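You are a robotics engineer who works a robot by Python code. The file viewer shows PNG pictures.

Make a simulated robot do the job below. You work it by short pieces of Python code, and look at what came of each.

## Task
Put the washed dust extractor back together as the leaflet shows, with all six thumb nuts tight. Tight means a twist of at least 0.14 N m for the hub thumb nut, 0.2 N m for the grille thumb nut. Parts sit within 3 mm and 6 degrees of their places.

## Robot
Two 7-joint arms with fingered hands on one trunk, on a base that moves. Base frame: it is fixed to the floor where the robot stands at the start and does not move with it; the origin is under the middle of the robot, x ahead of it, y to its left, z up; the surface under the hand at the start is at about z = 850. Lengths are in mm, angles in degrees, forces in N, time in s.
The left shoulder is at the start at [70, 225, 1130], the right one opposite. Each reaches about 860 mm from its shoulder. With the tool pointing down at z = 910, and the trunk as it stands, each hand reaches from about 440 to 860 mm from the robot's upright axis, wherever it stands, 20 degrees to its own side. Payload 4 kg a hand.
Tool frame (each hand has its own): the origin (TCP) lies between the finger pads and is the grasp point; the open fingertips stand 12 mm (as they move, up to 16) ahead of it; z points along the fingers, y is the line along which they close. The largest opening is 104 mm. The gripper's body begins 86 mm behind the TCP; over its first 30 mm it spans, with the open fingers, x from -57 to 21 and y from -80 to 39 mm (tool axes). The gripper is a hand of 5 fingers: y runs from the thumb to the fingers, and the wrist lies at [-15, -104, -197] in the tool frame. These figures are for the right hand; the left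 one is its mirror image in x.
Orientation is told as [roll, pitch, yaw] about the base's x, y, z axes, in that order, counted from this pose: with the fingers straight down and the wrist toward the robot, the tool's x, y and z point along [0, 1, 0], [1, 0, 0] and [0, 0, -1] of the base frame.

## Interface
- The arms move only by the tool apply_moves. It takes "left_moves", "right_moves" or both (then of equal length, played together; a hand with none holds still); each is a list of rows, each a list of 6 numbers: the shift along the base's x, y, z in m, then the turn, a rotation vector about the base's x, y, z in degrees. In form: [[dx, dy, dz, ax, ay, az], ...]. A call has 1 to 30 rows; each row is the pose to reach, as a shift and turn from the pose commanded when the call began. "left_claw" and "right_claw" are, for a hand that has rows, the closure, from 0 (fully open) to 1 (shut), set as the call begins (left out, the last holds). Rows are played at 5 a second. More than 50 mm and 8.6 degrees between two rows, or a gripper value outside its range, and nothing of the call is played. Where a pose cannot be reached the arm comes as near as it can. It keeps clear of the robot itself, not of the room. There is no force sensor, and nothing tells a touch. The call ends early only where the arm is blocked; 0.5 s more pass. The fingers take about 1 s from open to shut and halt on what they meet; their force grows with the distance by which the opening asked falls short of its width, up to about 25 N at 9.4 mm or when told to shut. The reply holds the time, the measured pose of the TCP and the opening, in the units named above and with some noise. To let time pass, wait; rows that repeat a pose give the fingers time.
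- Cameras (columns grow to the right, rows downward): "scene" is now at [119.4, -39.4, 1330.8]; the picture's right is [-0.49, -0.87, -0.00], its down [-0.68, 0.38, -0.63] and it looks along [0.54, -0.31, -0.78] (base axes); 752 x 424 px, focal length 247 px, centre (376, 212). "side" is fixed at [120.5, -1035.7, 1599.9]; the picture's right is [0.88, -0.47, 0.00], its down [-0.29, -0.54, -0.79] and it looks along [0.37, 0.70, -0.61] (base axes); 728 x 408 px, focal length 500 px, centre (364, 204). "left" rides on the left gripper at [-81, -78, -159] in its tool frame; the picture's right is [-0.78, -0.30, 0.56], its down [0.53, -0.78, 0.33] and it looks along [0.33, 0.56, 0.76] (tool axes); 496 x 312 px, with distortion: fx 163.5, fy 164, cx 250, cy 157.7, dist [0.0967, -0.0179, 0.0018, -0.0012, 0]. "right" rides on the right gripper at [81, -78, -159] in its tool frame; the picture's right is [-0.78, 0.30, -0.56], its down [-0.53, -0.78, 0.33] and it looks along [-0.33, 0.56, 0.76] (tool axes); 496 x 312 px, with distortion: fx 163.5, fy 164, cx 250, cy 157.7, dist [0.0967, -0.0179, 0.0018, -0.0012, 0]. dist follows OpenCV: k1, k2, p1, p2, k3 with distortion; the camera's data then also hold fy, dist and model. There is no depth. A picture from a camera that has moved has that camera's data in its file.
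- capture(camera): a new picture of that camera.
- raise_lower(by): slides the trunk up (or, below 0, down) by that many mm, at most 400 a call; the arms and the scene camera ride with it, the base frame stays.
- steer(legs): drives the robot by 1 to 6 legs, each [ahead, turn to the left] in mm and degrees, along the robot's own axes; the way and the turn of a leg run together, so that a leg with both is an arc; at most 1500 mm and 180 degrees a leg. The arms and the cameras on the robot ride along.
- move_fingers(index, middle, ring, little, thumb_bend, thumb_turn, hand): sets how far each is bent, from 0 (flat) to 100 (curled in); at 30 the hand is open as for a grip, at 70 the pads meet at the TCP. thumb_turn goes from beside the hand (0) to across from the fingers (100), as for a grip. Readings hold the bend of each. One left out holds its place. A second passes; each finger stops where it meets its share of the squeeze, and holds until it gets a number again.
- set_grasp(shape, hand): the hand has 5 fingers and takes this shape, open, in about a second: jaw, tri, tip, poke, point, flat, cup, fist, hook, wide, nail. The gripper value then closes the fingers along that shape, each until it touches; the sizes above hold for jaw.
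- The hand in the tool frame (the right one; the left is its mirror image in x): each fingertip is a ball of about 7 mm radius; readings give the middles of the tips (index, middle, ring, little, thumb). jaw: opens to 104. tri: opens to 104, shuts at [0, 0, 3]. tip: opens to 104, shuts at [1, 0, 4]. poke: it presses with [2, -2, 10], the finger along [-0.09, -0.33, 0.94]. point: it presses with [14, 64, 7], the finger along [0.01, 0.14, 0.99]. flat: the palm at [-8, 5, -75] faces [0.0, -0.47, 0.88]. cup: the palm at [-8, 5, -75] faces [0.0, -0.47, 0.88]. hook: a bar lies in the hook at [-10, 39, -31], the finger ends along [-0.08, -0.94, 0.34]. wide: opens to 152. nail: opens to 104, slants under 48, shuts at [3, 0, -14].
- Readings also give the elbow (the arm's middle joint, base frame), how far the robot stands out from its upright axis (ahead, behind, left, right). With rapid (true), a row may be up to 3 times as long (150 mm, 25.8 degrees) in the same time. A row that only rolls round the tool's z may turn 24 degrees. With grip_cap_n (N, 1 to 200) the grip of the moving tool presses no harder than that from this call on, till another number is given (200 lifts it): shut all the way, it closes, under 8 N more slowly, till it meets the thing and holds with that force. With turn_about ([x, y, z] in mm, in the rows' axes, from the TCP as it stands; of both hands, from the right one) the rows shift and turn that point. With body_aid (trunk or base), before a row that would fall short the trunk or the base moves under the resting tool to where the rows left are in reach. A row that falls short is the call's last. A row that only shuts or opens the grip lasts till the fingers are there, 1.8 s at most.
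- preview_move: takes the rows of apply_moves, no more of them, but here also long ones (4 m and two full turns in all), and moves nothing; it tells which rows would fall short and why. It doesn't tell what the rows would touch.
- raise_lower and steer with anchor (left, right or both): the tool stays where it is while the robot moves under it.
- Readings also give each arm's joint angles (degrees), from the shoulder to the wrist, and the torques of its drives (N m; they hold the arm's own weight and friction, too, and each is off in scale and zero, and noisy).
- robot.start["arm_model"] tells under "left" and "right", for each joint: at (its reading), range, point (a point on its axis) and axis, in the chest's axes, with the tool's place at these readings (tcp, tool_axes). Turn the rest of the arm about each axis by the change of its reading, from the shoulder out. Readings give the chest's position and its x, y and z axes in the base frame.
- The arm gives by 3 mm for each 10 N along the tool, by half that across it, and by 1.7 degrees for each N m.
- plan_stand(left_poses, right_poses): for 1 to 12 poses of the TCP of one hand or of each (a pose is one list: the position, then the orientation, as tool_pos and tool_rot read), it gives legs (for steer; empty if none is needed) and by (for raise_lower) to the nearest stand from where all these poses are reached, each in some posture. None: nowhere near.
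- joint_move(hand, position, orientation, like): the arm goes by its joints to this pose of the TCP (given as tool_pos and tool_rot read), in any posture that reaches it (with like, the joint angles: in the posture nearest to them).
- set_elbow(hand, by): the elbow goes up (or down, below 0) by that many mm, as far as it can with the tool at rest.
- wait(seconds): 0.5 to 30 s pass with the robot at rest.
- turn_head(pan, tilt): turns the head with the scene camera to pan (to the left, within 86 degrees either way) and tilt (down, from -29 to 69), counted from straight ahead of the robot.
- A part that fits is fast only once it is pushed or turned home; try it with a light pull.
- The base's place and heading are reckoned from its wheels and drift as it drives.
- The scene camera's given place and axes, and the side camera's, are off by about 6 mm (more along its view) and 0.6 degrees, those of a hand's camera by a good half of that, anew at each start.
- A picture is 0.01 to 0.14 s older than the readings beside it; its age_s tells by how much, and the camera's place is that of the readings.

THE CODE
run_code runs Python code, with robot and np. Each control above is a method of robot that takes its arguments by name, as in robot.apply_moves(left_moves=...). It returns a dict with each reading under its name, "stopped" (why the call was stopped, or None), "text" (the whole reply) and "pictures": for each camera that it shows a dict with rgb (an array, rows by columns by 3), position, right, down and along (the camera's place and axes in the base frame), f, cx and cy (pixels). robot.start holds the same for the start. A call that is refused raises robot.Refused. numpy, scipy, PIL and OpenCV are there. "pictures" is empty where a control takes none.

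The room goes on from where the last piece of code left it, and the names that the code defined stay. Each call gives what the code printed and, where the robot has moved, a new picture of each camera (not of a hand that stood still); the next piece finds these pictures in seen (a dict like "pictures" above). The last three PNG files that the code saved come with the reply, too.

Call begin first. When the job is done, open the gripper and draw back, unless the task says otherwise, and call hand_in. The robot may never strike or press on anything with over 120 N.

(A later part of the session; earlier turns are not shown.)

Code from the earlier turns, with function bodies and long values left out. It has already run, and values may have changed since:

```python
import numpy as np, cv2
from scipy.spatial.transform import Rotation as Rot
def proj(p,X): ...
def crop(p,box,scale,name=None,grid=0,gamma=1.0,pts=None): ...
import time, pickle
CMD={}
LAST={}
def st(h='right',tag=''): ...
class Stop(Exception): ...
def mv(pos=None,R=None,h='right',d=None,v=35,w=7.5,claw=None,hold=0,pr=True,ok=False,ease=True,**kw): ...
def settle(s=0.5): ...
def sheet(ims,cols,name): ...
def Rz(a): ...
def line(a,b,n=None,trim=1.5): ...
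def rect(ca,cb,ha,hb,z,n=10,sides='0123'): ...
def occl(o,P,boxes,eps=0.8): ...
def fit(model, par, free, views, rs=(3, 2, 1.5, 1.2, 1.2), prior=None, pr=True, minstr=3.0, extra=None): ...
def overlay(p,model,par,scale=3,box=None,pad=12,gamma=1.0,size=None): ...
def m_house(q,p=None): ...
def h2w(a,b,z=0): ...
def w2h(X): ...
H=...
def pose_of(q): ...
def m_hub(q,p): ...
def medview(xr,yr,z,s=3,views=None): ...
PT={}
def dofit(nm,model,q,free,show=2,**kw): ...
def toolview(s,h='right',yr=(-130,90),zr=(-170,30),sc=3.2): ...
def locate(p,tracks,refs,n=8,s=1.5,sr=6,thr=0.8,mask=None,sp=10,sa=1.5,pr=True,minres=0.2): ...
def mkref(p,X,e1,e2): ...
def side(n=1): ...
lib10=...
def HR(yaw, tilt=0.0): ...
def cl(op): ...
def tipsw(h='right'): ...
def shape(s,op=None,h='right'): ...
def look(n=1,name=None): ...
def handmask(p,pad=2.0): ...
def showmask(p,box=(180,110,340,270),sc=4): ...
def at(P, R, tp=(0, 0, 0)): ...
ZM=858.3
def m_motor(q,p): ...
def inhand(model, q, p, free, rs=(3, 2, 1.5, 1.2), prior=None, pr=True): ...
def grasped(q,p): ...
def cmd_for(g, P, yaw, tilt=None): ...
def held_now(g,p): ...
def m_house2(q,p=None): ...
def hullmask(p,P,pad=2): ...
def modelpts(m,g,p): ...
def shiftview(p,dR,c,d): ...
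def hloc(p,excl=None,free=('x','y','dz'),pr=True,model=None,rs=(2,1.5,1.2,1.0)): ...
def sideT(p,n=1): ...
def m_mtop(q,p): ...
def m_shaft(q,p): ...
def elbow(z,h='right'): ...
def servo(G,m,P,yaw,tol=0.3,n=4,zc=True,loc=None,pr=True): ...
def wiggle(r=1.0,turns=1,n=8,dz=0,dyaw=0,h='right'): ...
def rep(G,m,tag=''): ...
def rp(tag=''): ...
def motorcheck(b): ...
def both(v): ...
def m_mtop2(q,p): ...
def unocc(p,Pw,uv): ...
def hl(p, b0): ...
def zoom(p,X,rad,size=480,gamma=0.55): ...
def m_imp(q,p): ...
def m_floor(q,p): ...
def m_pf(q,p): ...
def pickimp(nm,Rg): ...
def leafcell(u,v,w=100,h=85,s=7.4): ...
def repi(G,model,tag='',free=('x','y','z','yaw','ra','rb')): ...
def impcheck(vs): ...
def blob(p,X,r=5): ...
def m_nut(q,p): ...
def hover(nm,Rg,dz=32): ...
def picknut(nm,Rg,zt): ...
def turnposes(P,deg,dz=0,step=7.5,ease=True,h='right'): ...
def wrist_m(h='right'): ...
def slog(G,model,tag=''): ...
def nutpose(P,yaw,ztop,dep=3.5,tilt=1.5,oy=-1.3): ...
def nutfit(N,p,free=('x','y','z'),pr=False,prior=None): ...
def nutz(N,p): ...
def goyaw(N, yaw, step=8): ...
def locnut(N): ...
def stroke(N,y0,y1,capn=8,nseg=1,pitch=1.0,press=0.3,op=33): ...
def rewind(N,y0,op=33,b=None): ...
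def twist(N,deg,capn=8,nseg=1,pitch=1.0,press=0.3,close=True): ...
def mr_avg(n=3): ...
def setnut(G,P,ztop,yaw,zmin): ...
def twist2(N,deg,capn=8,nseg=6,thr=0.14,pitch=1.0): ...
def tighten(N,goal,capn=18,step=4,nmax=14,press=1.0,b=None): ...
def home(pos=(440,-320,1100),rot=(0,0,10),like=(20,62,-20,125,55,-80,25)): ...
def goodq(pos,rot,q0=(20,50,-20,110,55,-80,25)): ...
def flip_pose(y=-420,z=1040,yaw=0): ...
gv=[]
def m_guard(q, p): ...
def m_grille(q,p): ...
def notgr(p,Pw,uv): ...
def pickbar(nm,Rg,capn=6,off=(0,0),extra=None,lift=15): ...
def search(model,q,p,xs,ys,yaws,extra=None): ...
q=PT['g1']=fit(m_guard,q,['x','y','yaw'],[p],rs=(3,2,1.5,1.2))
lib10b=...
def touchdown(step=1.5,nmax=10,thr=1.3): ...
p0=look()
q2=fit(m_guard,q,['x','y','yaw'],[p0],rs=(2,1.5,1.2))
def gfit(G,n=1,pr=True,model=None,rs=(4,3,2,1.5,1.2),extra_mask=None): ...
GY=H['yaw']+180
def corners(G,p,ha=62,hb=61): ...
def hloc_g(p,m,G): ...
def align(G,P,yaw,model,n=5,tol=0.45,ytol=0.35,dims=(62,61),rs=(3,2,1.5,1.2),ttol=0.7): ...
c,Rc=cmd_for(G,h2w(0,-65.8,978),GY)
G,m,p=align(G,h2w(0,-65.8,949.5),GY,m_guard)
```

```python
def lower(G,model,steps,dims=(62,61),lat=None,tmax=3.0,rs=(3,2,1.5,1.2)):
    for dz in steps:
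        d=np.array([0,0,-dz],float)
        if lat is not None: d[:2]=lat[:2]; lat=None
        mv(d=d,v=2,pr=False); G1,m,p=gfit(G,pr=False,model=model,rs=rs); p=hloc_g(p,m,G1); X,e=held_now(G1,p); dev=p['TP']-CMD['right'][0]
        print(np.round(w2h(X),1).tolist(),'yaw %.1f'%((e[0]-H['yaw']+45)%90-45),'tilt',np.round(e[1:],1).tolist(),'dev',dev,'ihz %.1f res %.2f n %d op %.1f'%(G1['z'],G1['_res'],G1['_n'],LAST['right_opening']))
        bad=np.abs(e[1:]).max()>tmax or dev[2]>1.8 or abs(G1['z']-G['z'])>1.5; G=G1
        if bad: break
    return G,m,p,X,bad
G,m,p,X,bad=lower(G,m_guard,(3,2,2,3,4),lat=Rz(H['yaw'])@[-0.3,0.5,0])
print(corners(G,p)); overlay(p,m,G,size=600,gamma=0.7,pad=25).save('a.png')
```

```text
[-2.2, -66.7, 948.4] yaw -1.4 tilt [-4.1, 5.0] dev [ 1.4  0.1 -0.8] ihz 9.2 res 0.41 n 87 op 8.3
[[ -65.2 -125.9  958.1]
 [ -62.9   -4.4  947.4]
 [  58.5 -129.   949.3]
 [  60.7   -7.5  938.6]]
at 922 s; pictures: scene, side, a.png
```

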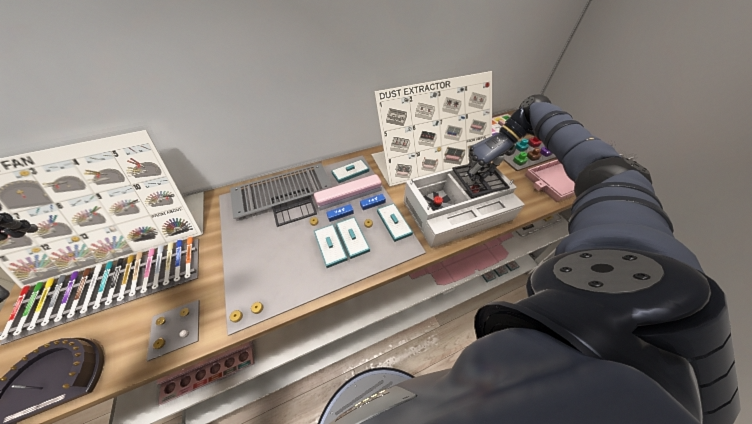

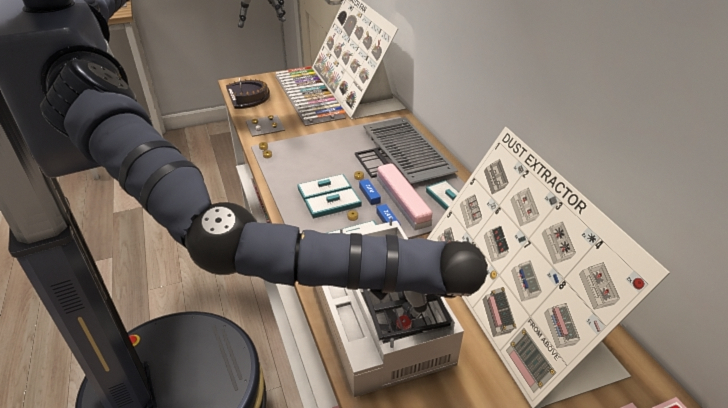

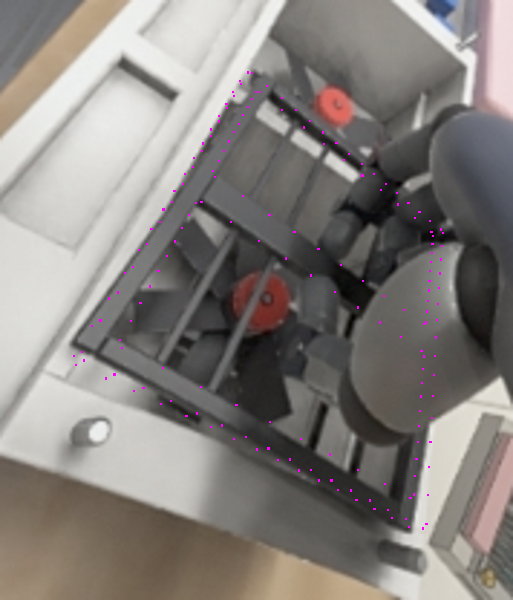

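```python
def refit(G,model=None,p=None,spread=(0,-7,7,14,-14)):
    p=p or look(2); best=None
    for da in spread:
        for db in spread[:3]:
            try: g,m=inhand(model or m_guard,dict(G,ra=G['ra']+da,rb=G['rb']+db),p,['x','y','z','yaw','ra','rb'],prior=dict(x=2,y=2,z=2,ra=8,rb=8),rs=(5,4,3,2,1.5,1.2),pr=False)
            except Exception: continue
            sc=g['_n']/(0.2+g['_res'])
            if best is None or sc>best[0]: best=(sc,g,m)
    g=best[1]; print({k:round(float(g[k]),2) for k in('x','y','z','yaw','ra','rb','_n','_res')}); return g,best[2],p
G,m,p=refit(G); p=hloc_g(p,m,G); print(held_now(G,p)[1],corners(G,p),LAST['right_fingertips'])
s=side(2); uv=proj(s,h2w(0,-66,945)).astype(int)
sheet([overlay(p,m,G,size=600,gamma=0.7,pad=25),crop(s,(uv[0]-60,uv[1]-55,uv[0]+60,uv[1]+55),5,gamma=0.6)],2,'a.png')
```

```text
{'x': -3.59, 'y': 3.83, 'z': 10.04, 'yaw': 81.72, 'ra': 6.7, 'rb': 1.98, '_n': 108.0, '_res': 0.3}
[166.2   0.9   4.2] [[ -67.6 -123.2  952.7]
 [ -57.5   -2.   943.7]
 [  55.9 -133.4  954.6]
 [  66.1  -12.2  945.6]] [[2.7, 10.3, -14.7], [-8.5, -2.2, -57.0], [-24.6, -5.5, -64.6], [-37.2, -5.5, -69.7], [4.0, -13.5, -15.1]]
at 922 s; pictures: a.png
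```

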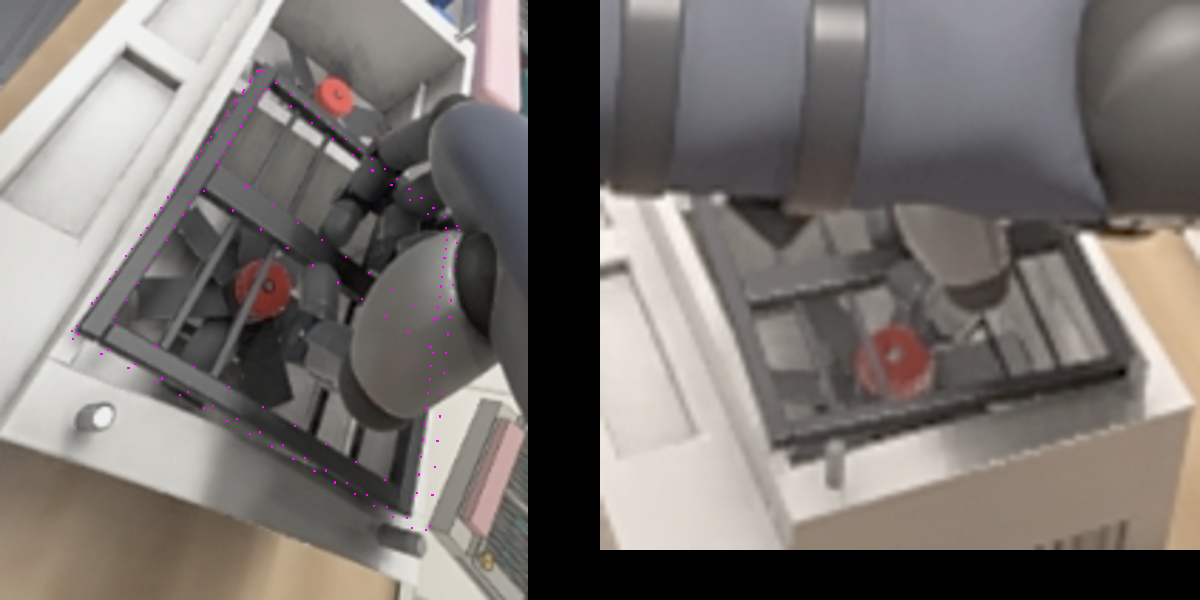

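```python
def m_wires(q,p):
    R,t=pose_of(q); s=[]
    for a in (q['w1'],-q['w1'],q['w2'],-q['w2']):
        for sg in(1,-1):
            for e in (-q['wr'],q['wr']): s+=[line((a+e,sg*12,q['wz']),(a+e,sg*50,q['wz']),5)]
    return R,t,s,[]
g0=dict(PT['g1'],x=658.8,y=85.32,yaw=84.42,w1=19.5,w2=38,wr=1.2,wz=3)
gw=fit(m_wires,g0,['w1','w2','wr','wz'],gv[:5],rs=(2.5,2,1.5,1.2))
WIRE={k:gw[k] for k in('w1','w2','wr','wz')}
def m_guard(q,p):
    R,t=pose_of(q); o=R.T@(np.array(p['position'])-t)
    s=rect(0,0,q['ha'],q['hb'],q['h'],14)
    vis_=[o[0]>q['ha'],o[1]<-q['hb'],o[0]<-q['ha'],o[1]>q['hb']]
    s+=rect(0,0,q['ha'],q['hb'],0,14,''.join(str(i) for i in range(4) if vis_[i]))
    for sg in(1,-1):
        cb=sg*(q['cb']+q['ib'])/2; hb=(q['ib']-q['cb'])/2
        s+=rect(0,cb,q['ia'],hb,q['h'],8)
        v2=[o[0]<q['ia'],o[1]>cb-hb,o[0]>-q['ia'],o[1]<cb+hb]
        s+=rect(0,cb,q['ia'],hb,0,8,''.join(str(i) for i in range(4) if v2[i]))
    s+=m_wires(dict(q,**WIRE),p)[2]
    return R,t,s,[]
s=sideT(p,2); mk=np.zeros(s['rgb'].shape[:2],np.uint8); mk[:uv[1]-12]=1; s['mask']=mk
best=None
for dy in (0,3,6,-3):
  for ra in (3,8,13):
    for rb in (-4,0,4):
        g,m=inhand(m_guard,dict(G,x=-1.5,y=2.4,z=8,yaw=G['yaw']+dy,ra=ra,rb=rb),[p,s],['x','y','z','yaw','ra','rb'],prior=dict(x=2,y=2,z=2,ra=8,rb=8),rs=(4,3,2,1.5,1.2),pr=False)
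        sc=g['_n']/(0.15+g['_res'])
        if best is None or sc>best[0]: best=(sc,g)
G=best[1]; print({k:round(float(G[k]),2) for k in('x','y','z','yaw','ra','rb','_n','_res')}); print(held_now(G,p)[1],corners(G,p))
sheet([overlay(p,m,G,size=600,gamma=0.7,pad=25),overlay(s,m,G,size=600,gamma=0.6,pad=10)],2,'a.png')
```

```text
w1=19.76(0.06) w2=37.40(0.06) wr=0.03(0.04) wz=2.29(0.06) n 336 res 0.38
{'x': -2.37, 'y': 3.21, 'z': 9.85, 'yaw': 81.62, 'ra': 2.16, 'rb': 1.35, '_n': 288.0, '_res': 0.22}
[166.    0.2  -0.3] [[ -67.2 -121.9  948.4]
 [ -56.8   -0.4  949.1]
 [  56.3 -132.5  948.9]
 [  66.7  -10.9  949.6]]
at 922 s; pictures: a.png
```

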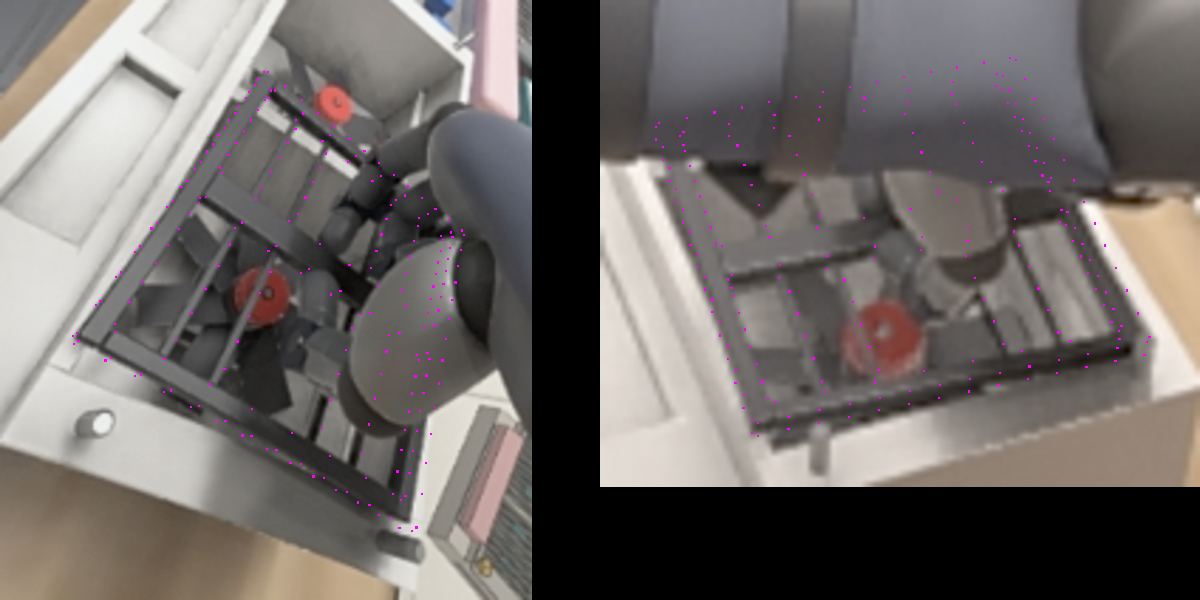

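```python
WIRE=dict(w1=19.7,w2=37.5,wr=1.3,wz=2.5)
lib16=r'''
def gsearch(m,G,views,sig=dict(x=2,y=2,z=2,yaw=4,ra=5,rb=5),n=1500,its=6,seed=0):
    rng=np.random.default_rng(seed); data=[]
    for p in views:
        g=np.log(cv2.GaussianBlur(p['rgb'].astype(np.float32),(0,0),0.6).mean(2)+25)
        gx=cv2.Sobel(g,cv2.CV_32F,1,0)/8; gy=cv2.Sobel(g,cv2.CV_32F,0,1)/8
        if p.get('mask') is not None: gx[p['mask']>0]=0; gy[p['mask']>0]=0
        R,t,segs,b=m(G,p); R1,t1=pose_of(G); W=R@R1.T; o=t-W@t1
        data.append((p,gx,gy,np.vstack([a[0] for a in segs]),np.vstack([a[1] for a in segs]),W,o))
    ks=['x','y','z','yaw','ra','rb']; mu=np.array([G[k] for k in ks],float); mu0=mu.copy(); sd=np.array([sig.get(k,1e-6) for k in ks],float)
    def score(Xs):
        Rs=Rot.from_euler('z',Xs[:,3:4],degrees=True).as_matrix()@Rot.from_rotvec(np.radians(np.c_[Xs[:,4:6],np.zeros(len(Xs))])).as_matrix(); sc=0
        for p,gx,gy,P,T,W,o in data:
            Rw=W@Rs; Pw=np.einsum('nij,pj->npi',Rw,P)+(Xs[:,:3]@W.T+o)[:,None]
            uv=proj(p,Pw); tg=proj(p,Pw[0]+0.2*T@Rw[0].T)-uv[0]; tg/=np.linalg.norm(tg,axis=1,keepdims=True)+1e-9
            q=(uv-0.5).astype(np.float32); a=cv2.remap(gx,q[...,0],q[...,1],cv2.INTER_LINEAR); b=cv2.remap(gy,q[...,0],q[...,1],cv2.INTER_LINEAR)
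            sc=sc+np.tanh(np.abs(-a*tg[:,1]+b*tg[:,0])/0.1).sum(1)
        return sc-0.5*(((Xs-mu0)/sd)**2).sum(1)
    Xs=mu+rng.normal(size=(n*2,6))*sd; sc=score(Xs)
    for it in range(its):
        el=np.argsort(-sc)[:40]; s_=sd*0.45*0.62**it
        Xn=Xs[el][rng.integers(0,40,n)]+rng.normal(size=(n,6))*s_; Xs=np.vstack([Xs[el],Xn]); sc=np.r_[sc[el],score(Xn)]
    b=Xs[sc.argmax()]; return dict(G,**dict(zip(ks,b))),sc.max()
'''
exec(lib16)
t=time.time(); g,sc=gsearch(m,dict(G,x=-1,y=2.4,z=8,yaw=83,ra=3,rb=0),[p,s]); print(sc,time.time()-t,{k:round(float(g[k]),2) for k in('x','y','z','yaw','ra','rb')})
G,m=inhand(m_guard,g,[p,s],['x','y','z','yaw','ra','rb'],rs=(1.5,1.2,1.0)); print(held_now(G,p)[1],corners(G,p))
sheet([overlay(p,m,G,size=600,gamma=0.7,pad=25),overlay(s,m,G,size=600,gamma=0.6,pad=10)],2,'a.png')
```

```text
248.56129767351774 1.9539949893951416 {'x': -0.93, 'y': 3.12, 'z': 5.0, 'yaw': 81.4, 'ra': 4.14, 'rb': 0.8}
x=-1.10(0.09) y=2.69(0.08) z=4.59(0.17) yaw=81.30(0.07) ra=4.57(0.15) rb=1.89(0.17) n 268 res 0.27
[165.8   0.8   2.1] [[ -67.1 -120.   945.2]
 [ -56.1    1.4  940.8]
 [  56.3 -131.2  946.9]
 [  67.4   -9.8  942.4]]
at 922 s; pictures: a.png
```

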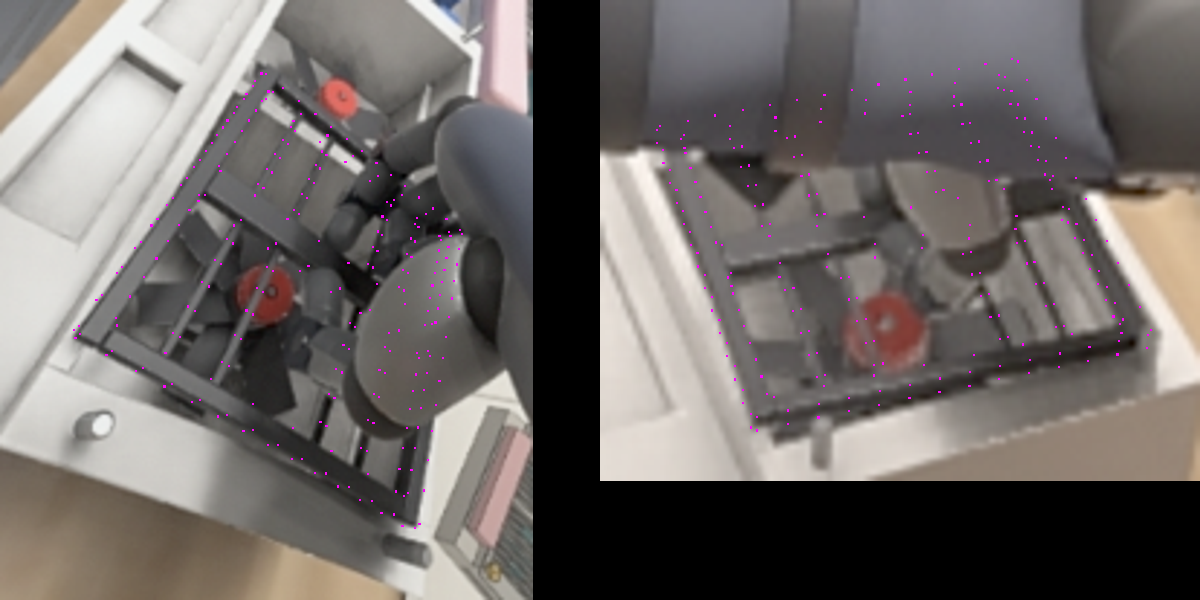

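```python
mv(d=(0,0,10),v=3)
p=look(2); s=sideT(p,2); s['mask']=mk
g,sc=gsearch(m,dict(G,x=-1,y=2.4,z=7,yaw=82,ra=3,rb=0),[p,s],sig=dict(x=1.5,y=1.5,z=4,yaw=4,ra=4,rb=4)); print(sc,{k:round(float(g[k]),2) for k in('x','y','z','yaw','ra','rb')})
G,m=inhand(m_guard,g,[p,s],['x','y','z','yaw','ra','rb'],rs=(1.5,1.2,1.0)); print(held_now(G,p)[1],corners(G,p),LAST['right_fingertips'])
sheet([overlay(p,m,G,size=600,gamma=0.7,pad=25),overlay(s,m,G,size=600,gamma=0.6,pad=10)],2,'a.png')
```

```text
r pos [ 441.  -573.4  950.3] rot [1.1, -2.7, 80.7] dev [-0.1 -0.   0.3] [ 0.1 -0.  -0.2] open 8.4 q [46, 68, -38, 46, 110, -100, -106] 
236.35104787459056 {'x': -1.24, 'y': 3.21, 'z': 6.52, 'yaw': 85.22, 'ra': 2.7, 'rb': -0.72}
x=-0.88(0.08) y=2.76(0.08) z=7.51(0.15) yaw=84.96(0.07) ra=2.06(0.15) rb=0.36(0.15) n 277 res 0.23
[169.5  -0.7  -0.4] [[ -64.9 -124.4  957.9]
 [ -61.8   -2.4  958.6]
 [  59.  -127.5  956.3]
 [  62.1   -5.5  957.1]] [[2.7, 10.3, -14.7], [-8.5, -2.2, -57.0], [-24.6, -5.5, -64.6], [-37.2, -5.5, -69.7], [2.8, -12.5, -14.4]]
at 924 s; pictures: scene, right, side, a.png
```

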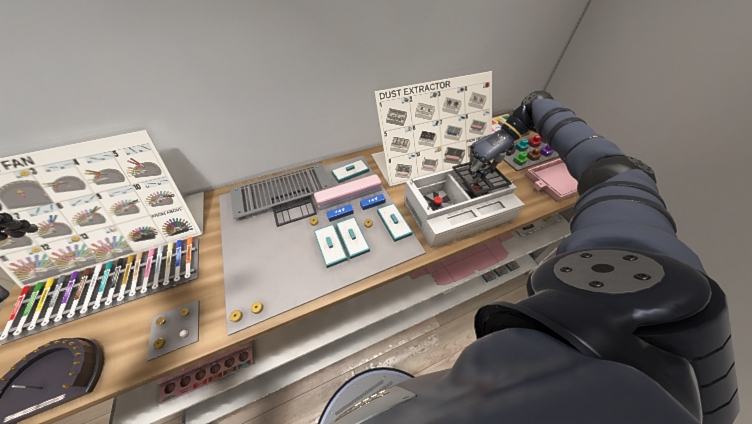

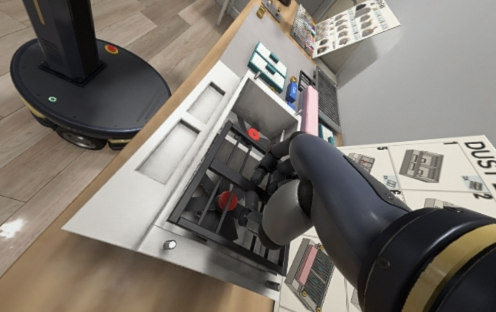

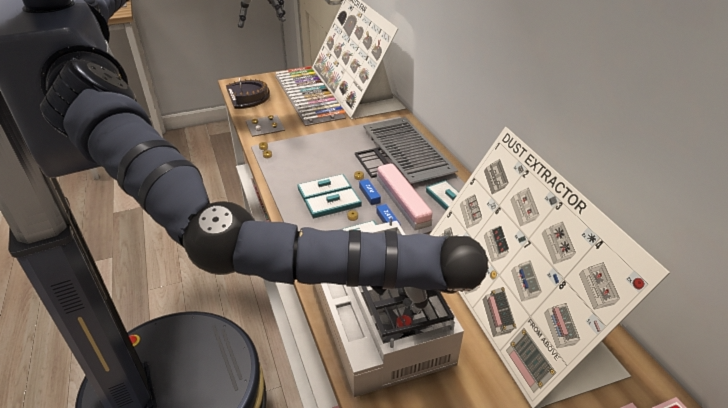

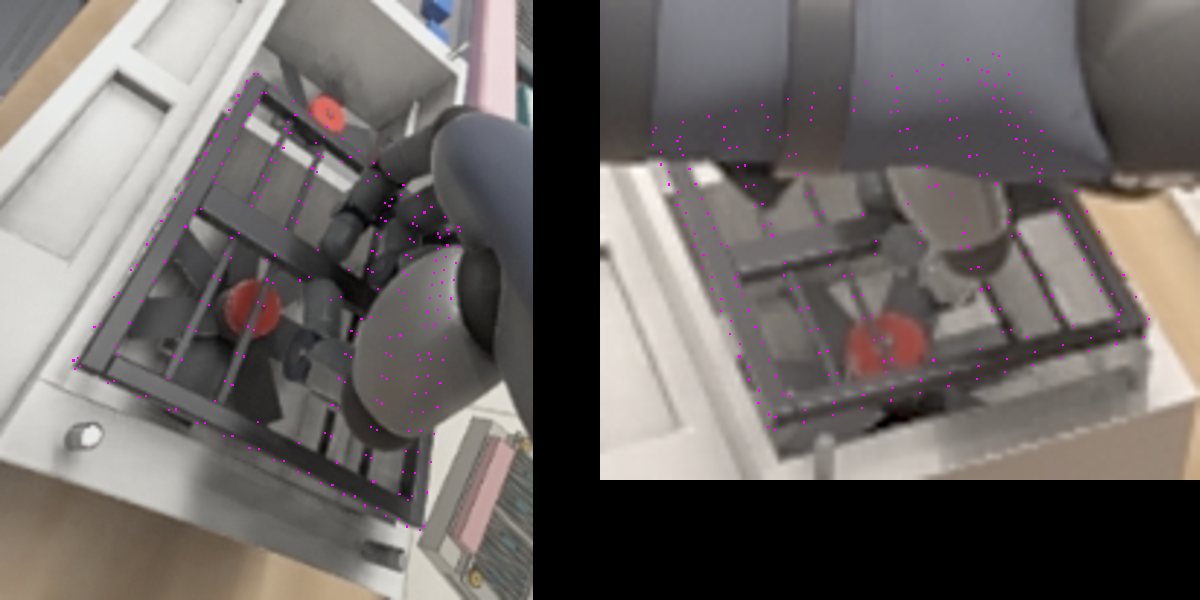

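```python
def rest_and_regrip(G,bc=-30):
    c,Rc=cmd_for(G,h2w(0,bc,958),GY-30); mv(c,Rc,v=10,w=5,pr=False)
    mv(d=(0,0,-10),v=3,pr=False)
    G,m,p=gfit(G,pr=False); X,e=held_now(G,p); print(w2h(X),e)
    mv(d=(0,0,-(X[2]-945.3)-0.3),v=1.5,pr=False)
    mv(claw=cl(24),hold=1,pr=False); mv(d=(0,0,32),v=8,pr=False)
    shape('tri',27)
    q=dict(PT['g1'],x=X[0],y=X[1],z=945.3,yaw=e[0],ra=0,rb=0)
    p=hloc_g(look(2),m_guard,q)
    q,sc=gsearch(m_guard,q,[p],sig=dict(x=2,y=2,yaw=3)); q=fit(m_guard,q,['x','y','yaw'],[p],rs=(1.5,1.2))
    fit(m_guard,q,['x','y','z','yaw','ra','rb'],[p],rs=(1.5,1.2))
    return q,p
q,p=rest_and_regrip(G); overlay(p,m_guard,q,size=600,gamma=0.7,pad=25).save('a.png'); st()
```

```text
[  1.2 -30.8 946.7] [140.8   0.6   0.2]
x=446.04(0.06) y=-539.57(0.07) yaw=140.62(0.07) n 164 res 0.28
x=445.69(0.14) y=-539.80(0.07) z=946.27(0.23) yaw=140.60(0.08) ra=0.17(0.23) rb=0.48(0.27) n 169 res 0.25
 r pos [ 448.1 -540.8  971.2] rot [0.5, -2.2, 52.3] dev [-0.  -0.7  0.6] [-0.1  0.   0.1] open 24.3 q [23, 85, -33, 75, 127, -66, -77]
at 934 s; pictures: scene, right, side, a.png
```

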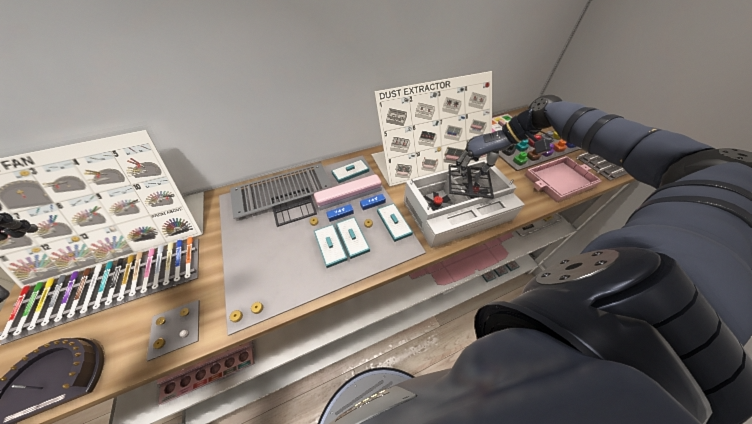

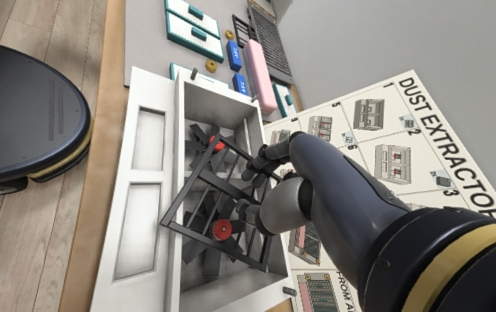

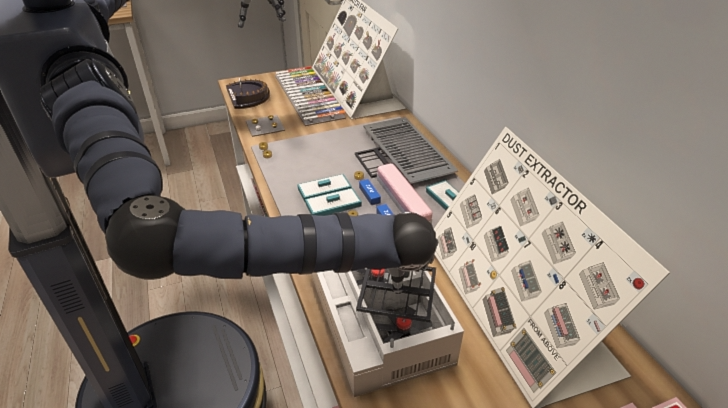

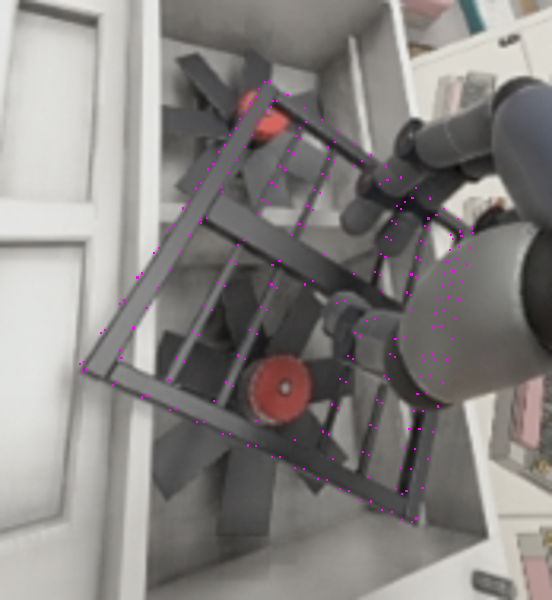

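```python
elbow(1140)
def deepgrip(q):
    Rg=HR(q['yaw']-90,1.5)
    mv(at((q['x'],q['y'],945.3+18),Rg,(0,-1.0,3.4)),Rg,v=8,pr=False)
    mv(at((q['x'],q['y'],945.3+3.0),Rg,(0,-1.0,3.4)),Rg,v=4,pr=False)
    mv(claw=1.0,grip_cap_n=8,hold=2); print(LAST['right_fingertips'])
    p0=look(2); q2=fit(m_guard,q,['x','y','yaw'],[p0],rs=(2.5,2,1.5,1.2)); G=grasped(q2,p0); print({k:round(G[k],2) for k in('x','y','z','yaw')})
    mv(d=(0,0,10),v=3,pr=False); G,m,p=gfit(G,2,rs=(2,1.5,1.2)); return G,m,p
G,m,p=deepgrip(q)
c,Rc=cmd_for(G,h2w(0,-65.5,955),GY); mv(c,Rc,v=10,w=5)
G,m,p=align(G,h2w(0,-65.5,949.5),GY,m_guard,rs=(2,1.5,1.2)); print(corners(G,p))
overlay(p,m,G,size=600,gamma=0.7,pad=25).save('a.png')
```

```text
elbow [103.2, -534.8, 1140.6] r pos [ 447.8 -541.   971.2] rot [0.5, -2.2, 52.2] dev [-0.3 -0.9  0.6] [-0.1  0.  -0. ] open 25.4 q [6, 70, 6, 75, 104, -81, -70] 
 r pos [ 446.8 -539.6  950.5] rot [-0.2, -1.8, 50.7] dev [ 0.2 -1.  -1. ] [ 0.1 -0.3  0.1] open 8.3 q [2, 69, 7, 76, 103, -78, -69] 
[[8.5, 11.7, 3.6], [-7.4, 12.7, 3.9], [-25.1, -6.6, -60.6], [-35.9, -7.7, -66.6], [-0.2, -10.7, 2.9]]
x=446.60(0.06) y=-537.48(0.07) yaw=140.15(0.07) n 146 res 0.28
{'x': np.float64(0.32), 'y': np.float64(1.95), 'z': np.float64(-5.67), 'yaw': np.float64(140.15)}
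x=-0.11(0.14) y=1.52(0.06) z=-4.30(0.21) yaw=139.67(0.08) ra=0.07(0.26) rb=1.46(0.27) n 151 res 0.24
 r pos [ 439.8 -575.5  959.2] rot [1.5, -2.0, 81.8] dev [-0.8  0.4  0.1] [ 0.2  0.1 -0.2] open 8.5 q [40, 62, -16, 46, 93, -108, -105] 
 err [-0.18, -0.5, -4.98] yaw 0.11 tilt [-0.3, -0.4] ihz -4.2 res 0.27 n 149
 err [-0.75, 0.07, 0.0] yaw -0.33 tilt [0.5, -0.4] ihz -4.4 res 0.22 n 149
 err [0.17, -0.2, -0.4] yaw 0.09 tilt [-0.1, 0.3] ihz -4.4 res 0.23 n 147
[[ -62.3 -126.2  950.4]
 [ -62.1   -4.2  949.8]
 [  61.7 -126.4  950. ]
 [  61.9   -4.4  949.4]]
at 945 s; pictures: scene, right, side, a.png
```

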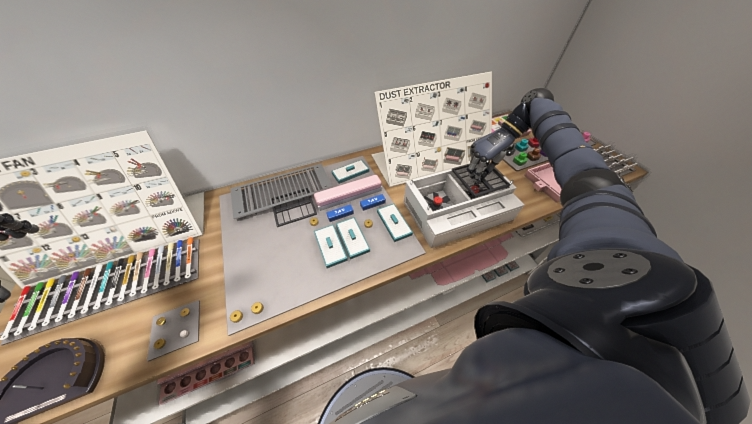

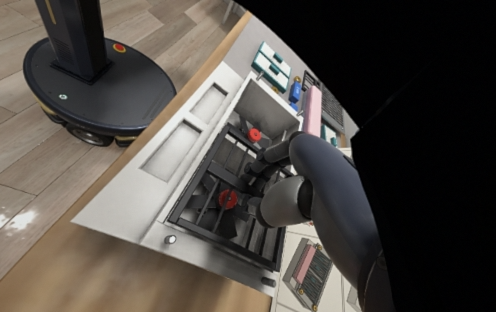

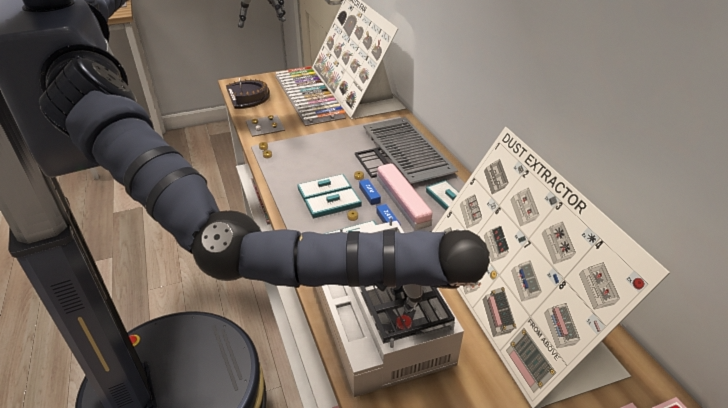

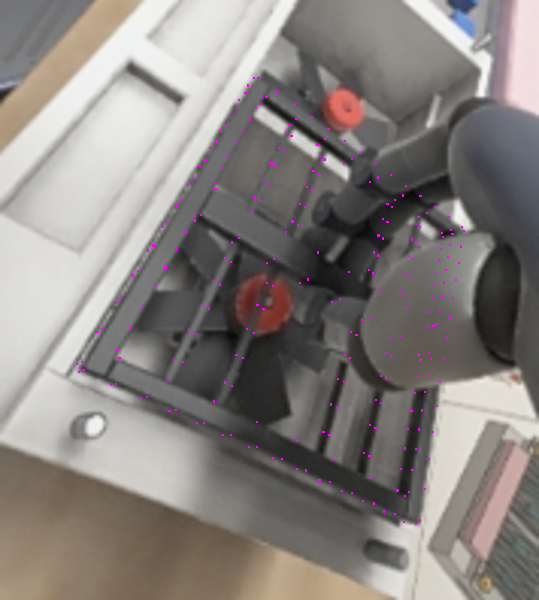

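```python
G,m,p,X,bad=lower(G,m_guard,(3,2,2,3,4),rs=(2,1.5,1.2))
if not bad:
    d=h2w(0,-65.8,0)-X; print(d[:2]); G,m,p,X,bad=lower(G,m_guard,(2,2,3,5,6,4),lat=d*0.8,rs=(2,1.5,1.2))
print(corners(G,p)); overlay(p,m,G,size=500,gamma=0.7,pad=25).save('a.png')
```

```text
[0.2, -66.5, 946.9] yaw 0.9 tilt [-0.1, -0.3] dev [ 1.3 -0.1 -0.6] ihz -4.3 res 0.25 n 146 op 6.8
[0.3, -66.9, 945.2] yaw 0.9 tilt [0.3, 1.0] dev [ 1.4 -0.3 -0.5] ihz -4.2 res 0.24 n 151 op 6.8
[-0.6, -66.7, 942.8] yaw 0.1 tilt [0.4, -1.9] dev [ 0.7  0.1 -1.1] ihz -3.9 res 0.21 n 153 op 6.7
[-0.4, -66.2, 940.8] yaw 0.2 tilt [1.4, -2.3] dev [0.4 0.5 0.3] ihz -4.4 res 0.26 n 152 op 6.9
[0.1, -65.6, 934.6] yaw 0.1 tilt [1.4, -2.7] dev [ 0.7 -0.2 -0.8] ihz -5.5 res 0.28 n 154 op 7.0
[-0.1 -0.1]
[0.6, -65.0, 931.4] yaw -0.0 tilt [2.7, -3.3] dev [ 0.4  0.  -0.8] ihz -6.6 res 0.31 n 150 op 7.0
[[ -61.2 -125.9  925. ]
 [ -61.5   -4.1  932. ]
 [  62.6 -125.9  930.9]
 [  62.3   -4.2  937.9]]
at 950 s; pictures: scene, right, side, a.png
```

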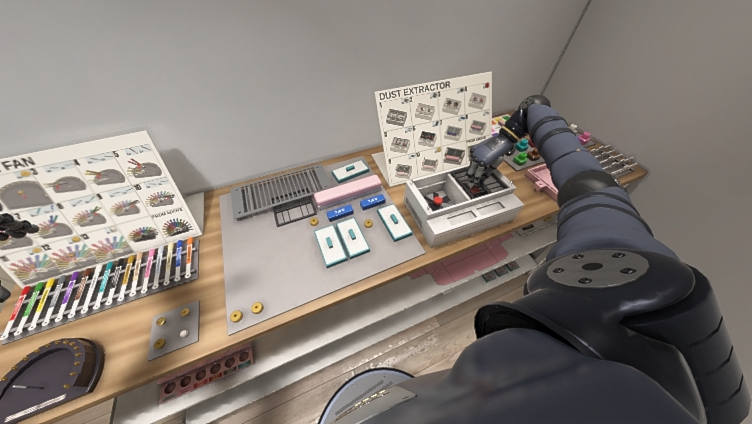

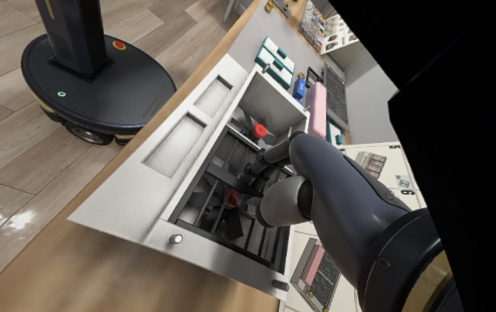

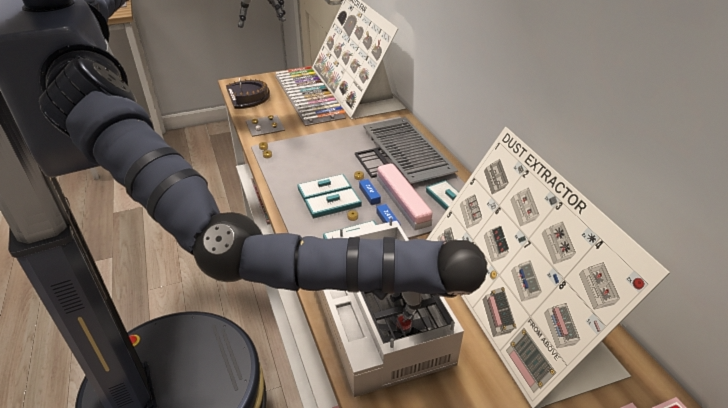

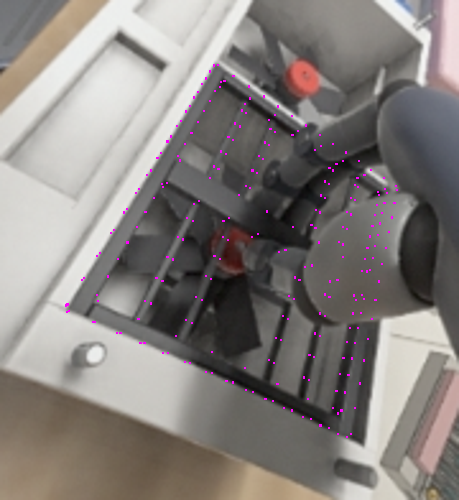

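```python
def unocc2(p,Pw,uv):
    R,t,s_,b=m_house(H,p); b=[(np.array(lo)-[1.2,1.2,0],np.array(hi)+[1.2,1.2,1.2]) for lo,hi in b]
    o=R.T@(p['position']-t); P=(Pw-t)@R; d=(o-P); d/=np.linalg.norm(d,axis=1,keepdims=True)
    return ~occl(o,P+4*d,b)
_inh=inhand
def inhand(model,q,p,free,rs=(3,2,1.5,1.2),prior=None,pr=True):
    q,m=_inh(model,q,p,[])
    if free: q=fit(m,q,free,p if isinstance(p,list) else [p],rs=rs,prior=prior,pr=pr,extra=unocc2)
    return q,m
G.update(x=-0.1,y=1.5,z=-5.0,ra=0,rb=1.4)
def gfit(G,n=1,pr=True,model=None,rs=(4,3,2,1.5,1.2)):
    p=look(n); G1,m=inhand(model or m_guard,G,p,['x','y','z','yaw','ra','rb'],prior=dict(z=0.6,ra=3,rb=3),rs=rs,pr=pr); return G1,m,p
G,m,p=gfit(G,2,rs=(2,1.5,1.2)); p=hloc_g(p,m,G); X,e=held_now(G,p); print(w2h(X),e)
d=h2w(0,-65.9,0)-X
G,m,p,X,bad=lower(G,m_guard,(2,3,5,6,4),lat=d*0.8,rs=(2,1.5,1.2),tmax=5)
print(corners(G,p),p['TP']); overlay(p,m,G,size=500,gamma=0.7,pad=25).save('a.png')
```

```text
x=-1.40(0.20) y=1.06(0.09) z=-4.34(0.24) yaw=139.87(0.11) ra=-1.27(0.29) rb=1.25(0.31) n 97 res 0.15
[ -1.1 -66.9 933.8] [170.9  -0.1  -0.7]
[-0.2, -65.7, 931.3] yaw -0.1 tilt [-0.1, -1.0] dev [ 0.5  0.4 -1.3] ihz -4.3 res 0.15 n 99 op 7.0
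[0.5, -65.9, 929.4] yaw 0.1 tilt [-0.5, -0.6] dev [ 1.3  0.3 -0.3] ihz -4.2 res 0.15 n 98 op 7.0
[-0.9, -66.2, 925.4] yaw 0.1 tilt [0.2, -1.5] dev [-0.2  0.   0.4] ihz -3.9 res 0.23 n 98 op 7.0
[-0.0, -66.0, 918.8] yaw -0.1 tilt [-0.2, -0.9] dev [ 0.9  0.1 -0.1] ihz -4.0 res 0.17 n 98 op 7.0
[-0.4, -66.0, 914.8] yaw -0.0 tilt [-0.2, -0.6] dev [ 0.6  0.2 -0.2] ihz -3.9 res 0.17 n 94 op 7.0
[[ -62.4 -127.   914.4]
 [ -62.4   -5.   915.7]
 [  61.6 -127.   913.9]
 [  61.6   -5.   915.2]] [ 441.3 -575.4  918.6]
at 955 s; pictures: scene, right, side, a.png
```

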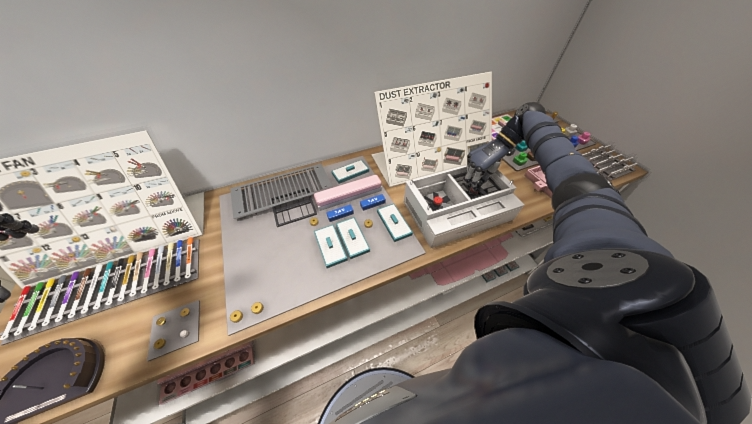

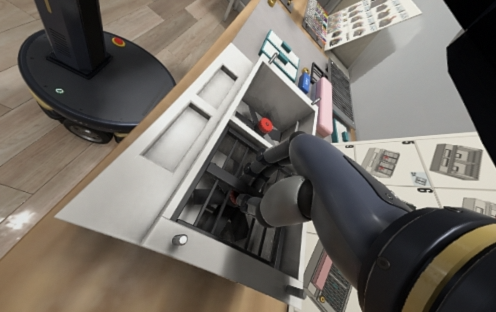

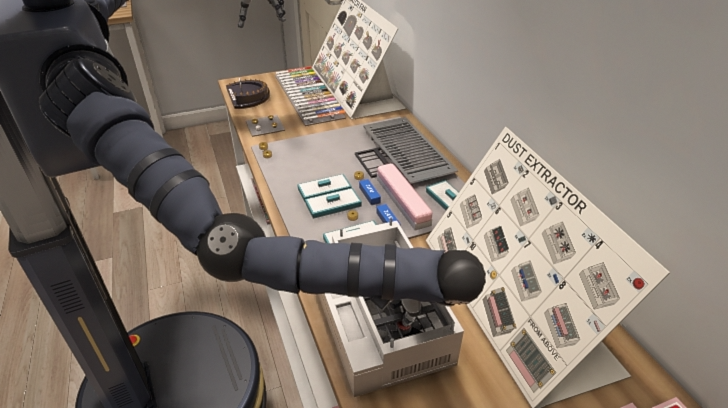

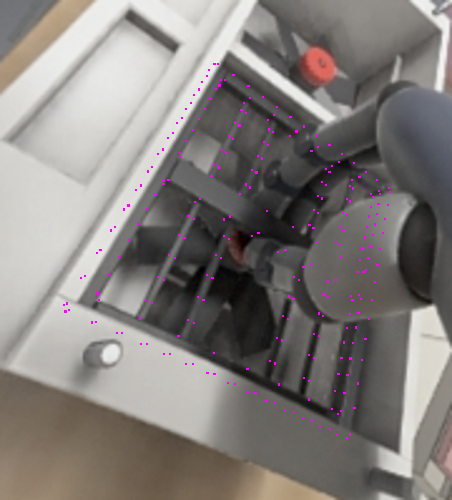

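```python
mv(d=(0,0,-2),v=2,pr=False); mv(claw=cl(22),hold=2,pr=False); mv(d=(0,0,20),v=6,pr=False); mv(d=(0,0,65),v=15,pr=False)
def topviews(b=0,z=1000):
    X=h2w(0,b,0); vs=[]
    for d,y in (((75,-25,0),35),((40,-75,0),0)):
        mv((X[0]+d[0],X[1]+d[1],z),y,pr=False); vs.append(look(2))
    return vs
def guardcheck(b):
    X=h2w(0,b,906.5); q=dict(PT['g1'],x=X[0],y=X[1],z=X[2],yaw=GY,ra=0,rb=0)
    vs=[hloc_g(v,m_guard,q) for v in topviews(b)]
    q=fit(m_guard,q,['x','y','z','yaw','ra','rb'],vs,rs=(2,1.5,1.2),extra=unocc2); print(w2h((q['x'],q['y'],q['z'])))
    sheet([overlay(v,m_guard,q,size=500,gamma=0.7,pad=25) for v in vs],2,'a.png'); return q
GD={-66:guardcheck(-65.8)}; st()
```

```text
x=439.63(0.03) y=-574.95(0.05) z=907.48(0.14) yaw=170.92(0.04) ra=0.06(0.22) rb=0.91(0.21) n 495 res 0.31
[  0.  -65.5 907.5]
 r pos [ 480.2 -650.6  998.4] rot [0.0, 0.1, 0.1] dev [ 0.6 -0.4 -1.6] [-0.   0.1  0.1] open 22.1 q [-3, 81, 5, 72, 94, -54, -23]
at 965 s; pictures: scene, right, side, a.png
```

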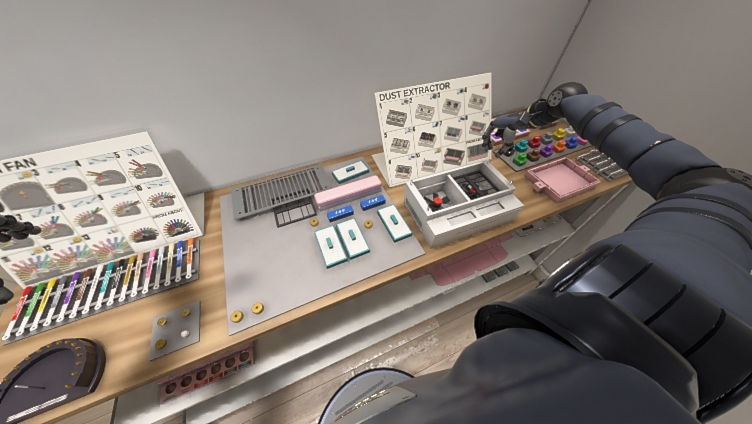

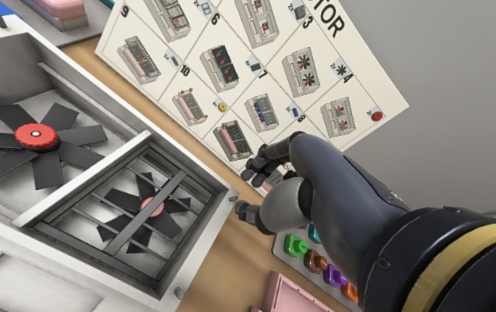

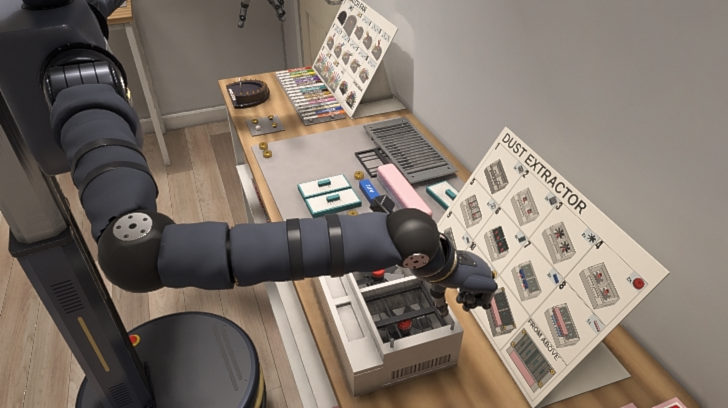

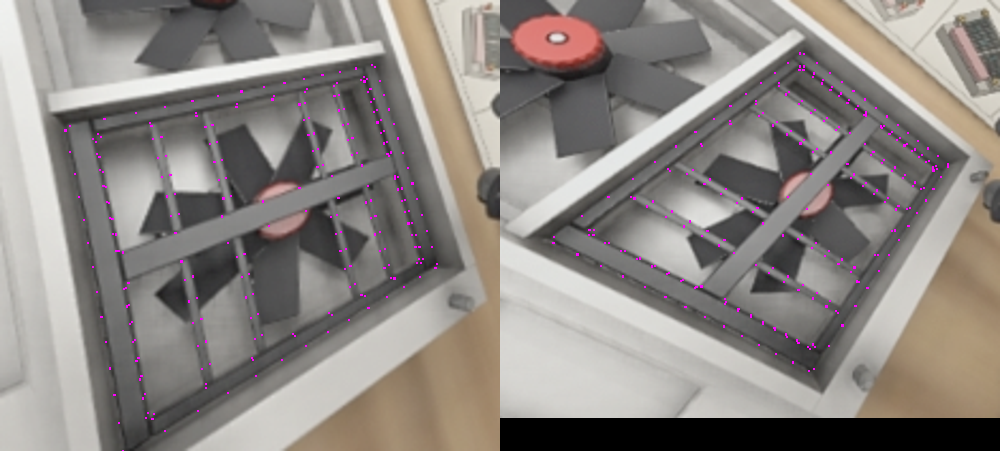

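```python
mv((450,-480,1010),0,pr=False); elbow(1110)
mv((560,-200,990),0,pr=False)
q=PT['g2']; Rg=HR(q['yaw']-90,1.5)
Pf=np.array([q['x'],q['y'],0])+Rz(q['yaw'])@[0,58,0]; print(Pf)
mv((Pf[0],Pf[1],930),Rg,claw=cl(20))
mv(at(Pf+[0,0,ZM+24],Rg,(0,-1,3.4)),Rg,v=12,pr=False)
p=look(2); q2=fit(m_guard,q,['x','y','yaw'],[p],rs=(3,2,1.5,1.2),extra=notgr)
a=overlay(p,m_guard,q,size=500,gamma=0.6,pad=20)
if q2['_res']<0.35 and np.hypot(q2['x']-q['x'],q2['y']-q['y'])<1.5:
    mv(at(Pf+[0,0,ZM+8.8],Rg,(0,-1,3.4)),Rg,v=4)
    mv(claw=1.0,grip_cap_n=4,hold=1); 
    mv(d=(-4,37,0),v=6)
    p=look(2); q3=search(m_guard,dict(q,x=q['x']-4,y=q['y']+37),p,(0,),(-3,0,3),(-4,0,4),extra=notgr)
    sheet([a,overlay(p,m_guard,q3,size=500,gamma=0.6,pad=40)],2,'a.png')
else: a.save('a.png')
```

```text
elbow [49.1, -529.2, 1118.9] r pos [ 449.4 -479.5 1009.9] rot [0.0, 0.2, 0.3] dev [-0.6  0.5 -0.1] [-0.   0.2  0.3] open 22.1 q [-16, 65, 28, 112, 64, -71, 9] 
[637.2 -49.4   0. ]
 r pos [636.7 -49.1 929.1] rot [0.0, -1.3, -6.2] dev [-0.5  0.3 -0.9] [0.  0.2 0.1] open 19.3 q [47, 10, -47, 84, 10, -85, 50] 
x=694.73(0.13) y=-55.45(0.11) yaw=83.80(0.17) n 87 res 0.14
 r pos [637.2 -50.3 870.7] rot [0.0, -1.4, -6.2] dev [-0.9 -1.1  0.4] [0.  0.1 0.1] open 19.3 q [43, 9, -50, 78, 8, -77, 52] 
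 r pos [637.  -50.3 870.8] rot [0.0, -1.4, -6.2] dev [-1.1 -1.1  0.5] [0.  0.1 0.1] open 1.7 q [43, 9, -50, 78, 8, -77, 52] 
 r pos [633.7 -12.8 871.3] rot [0.0, -1.4, -6.2] dev [-0.4 -0.6  1. ] [0.  0.1 0.1] open 1.7 q [44, 5, -51, 75, 5, -78, 54] 
{'x': 689.72, 'y': -20.91, 'yaw': 82.24, '_n': 85.0, '_res': 0.12}
at 979 s; pictures: scene, right, side, a.png
```

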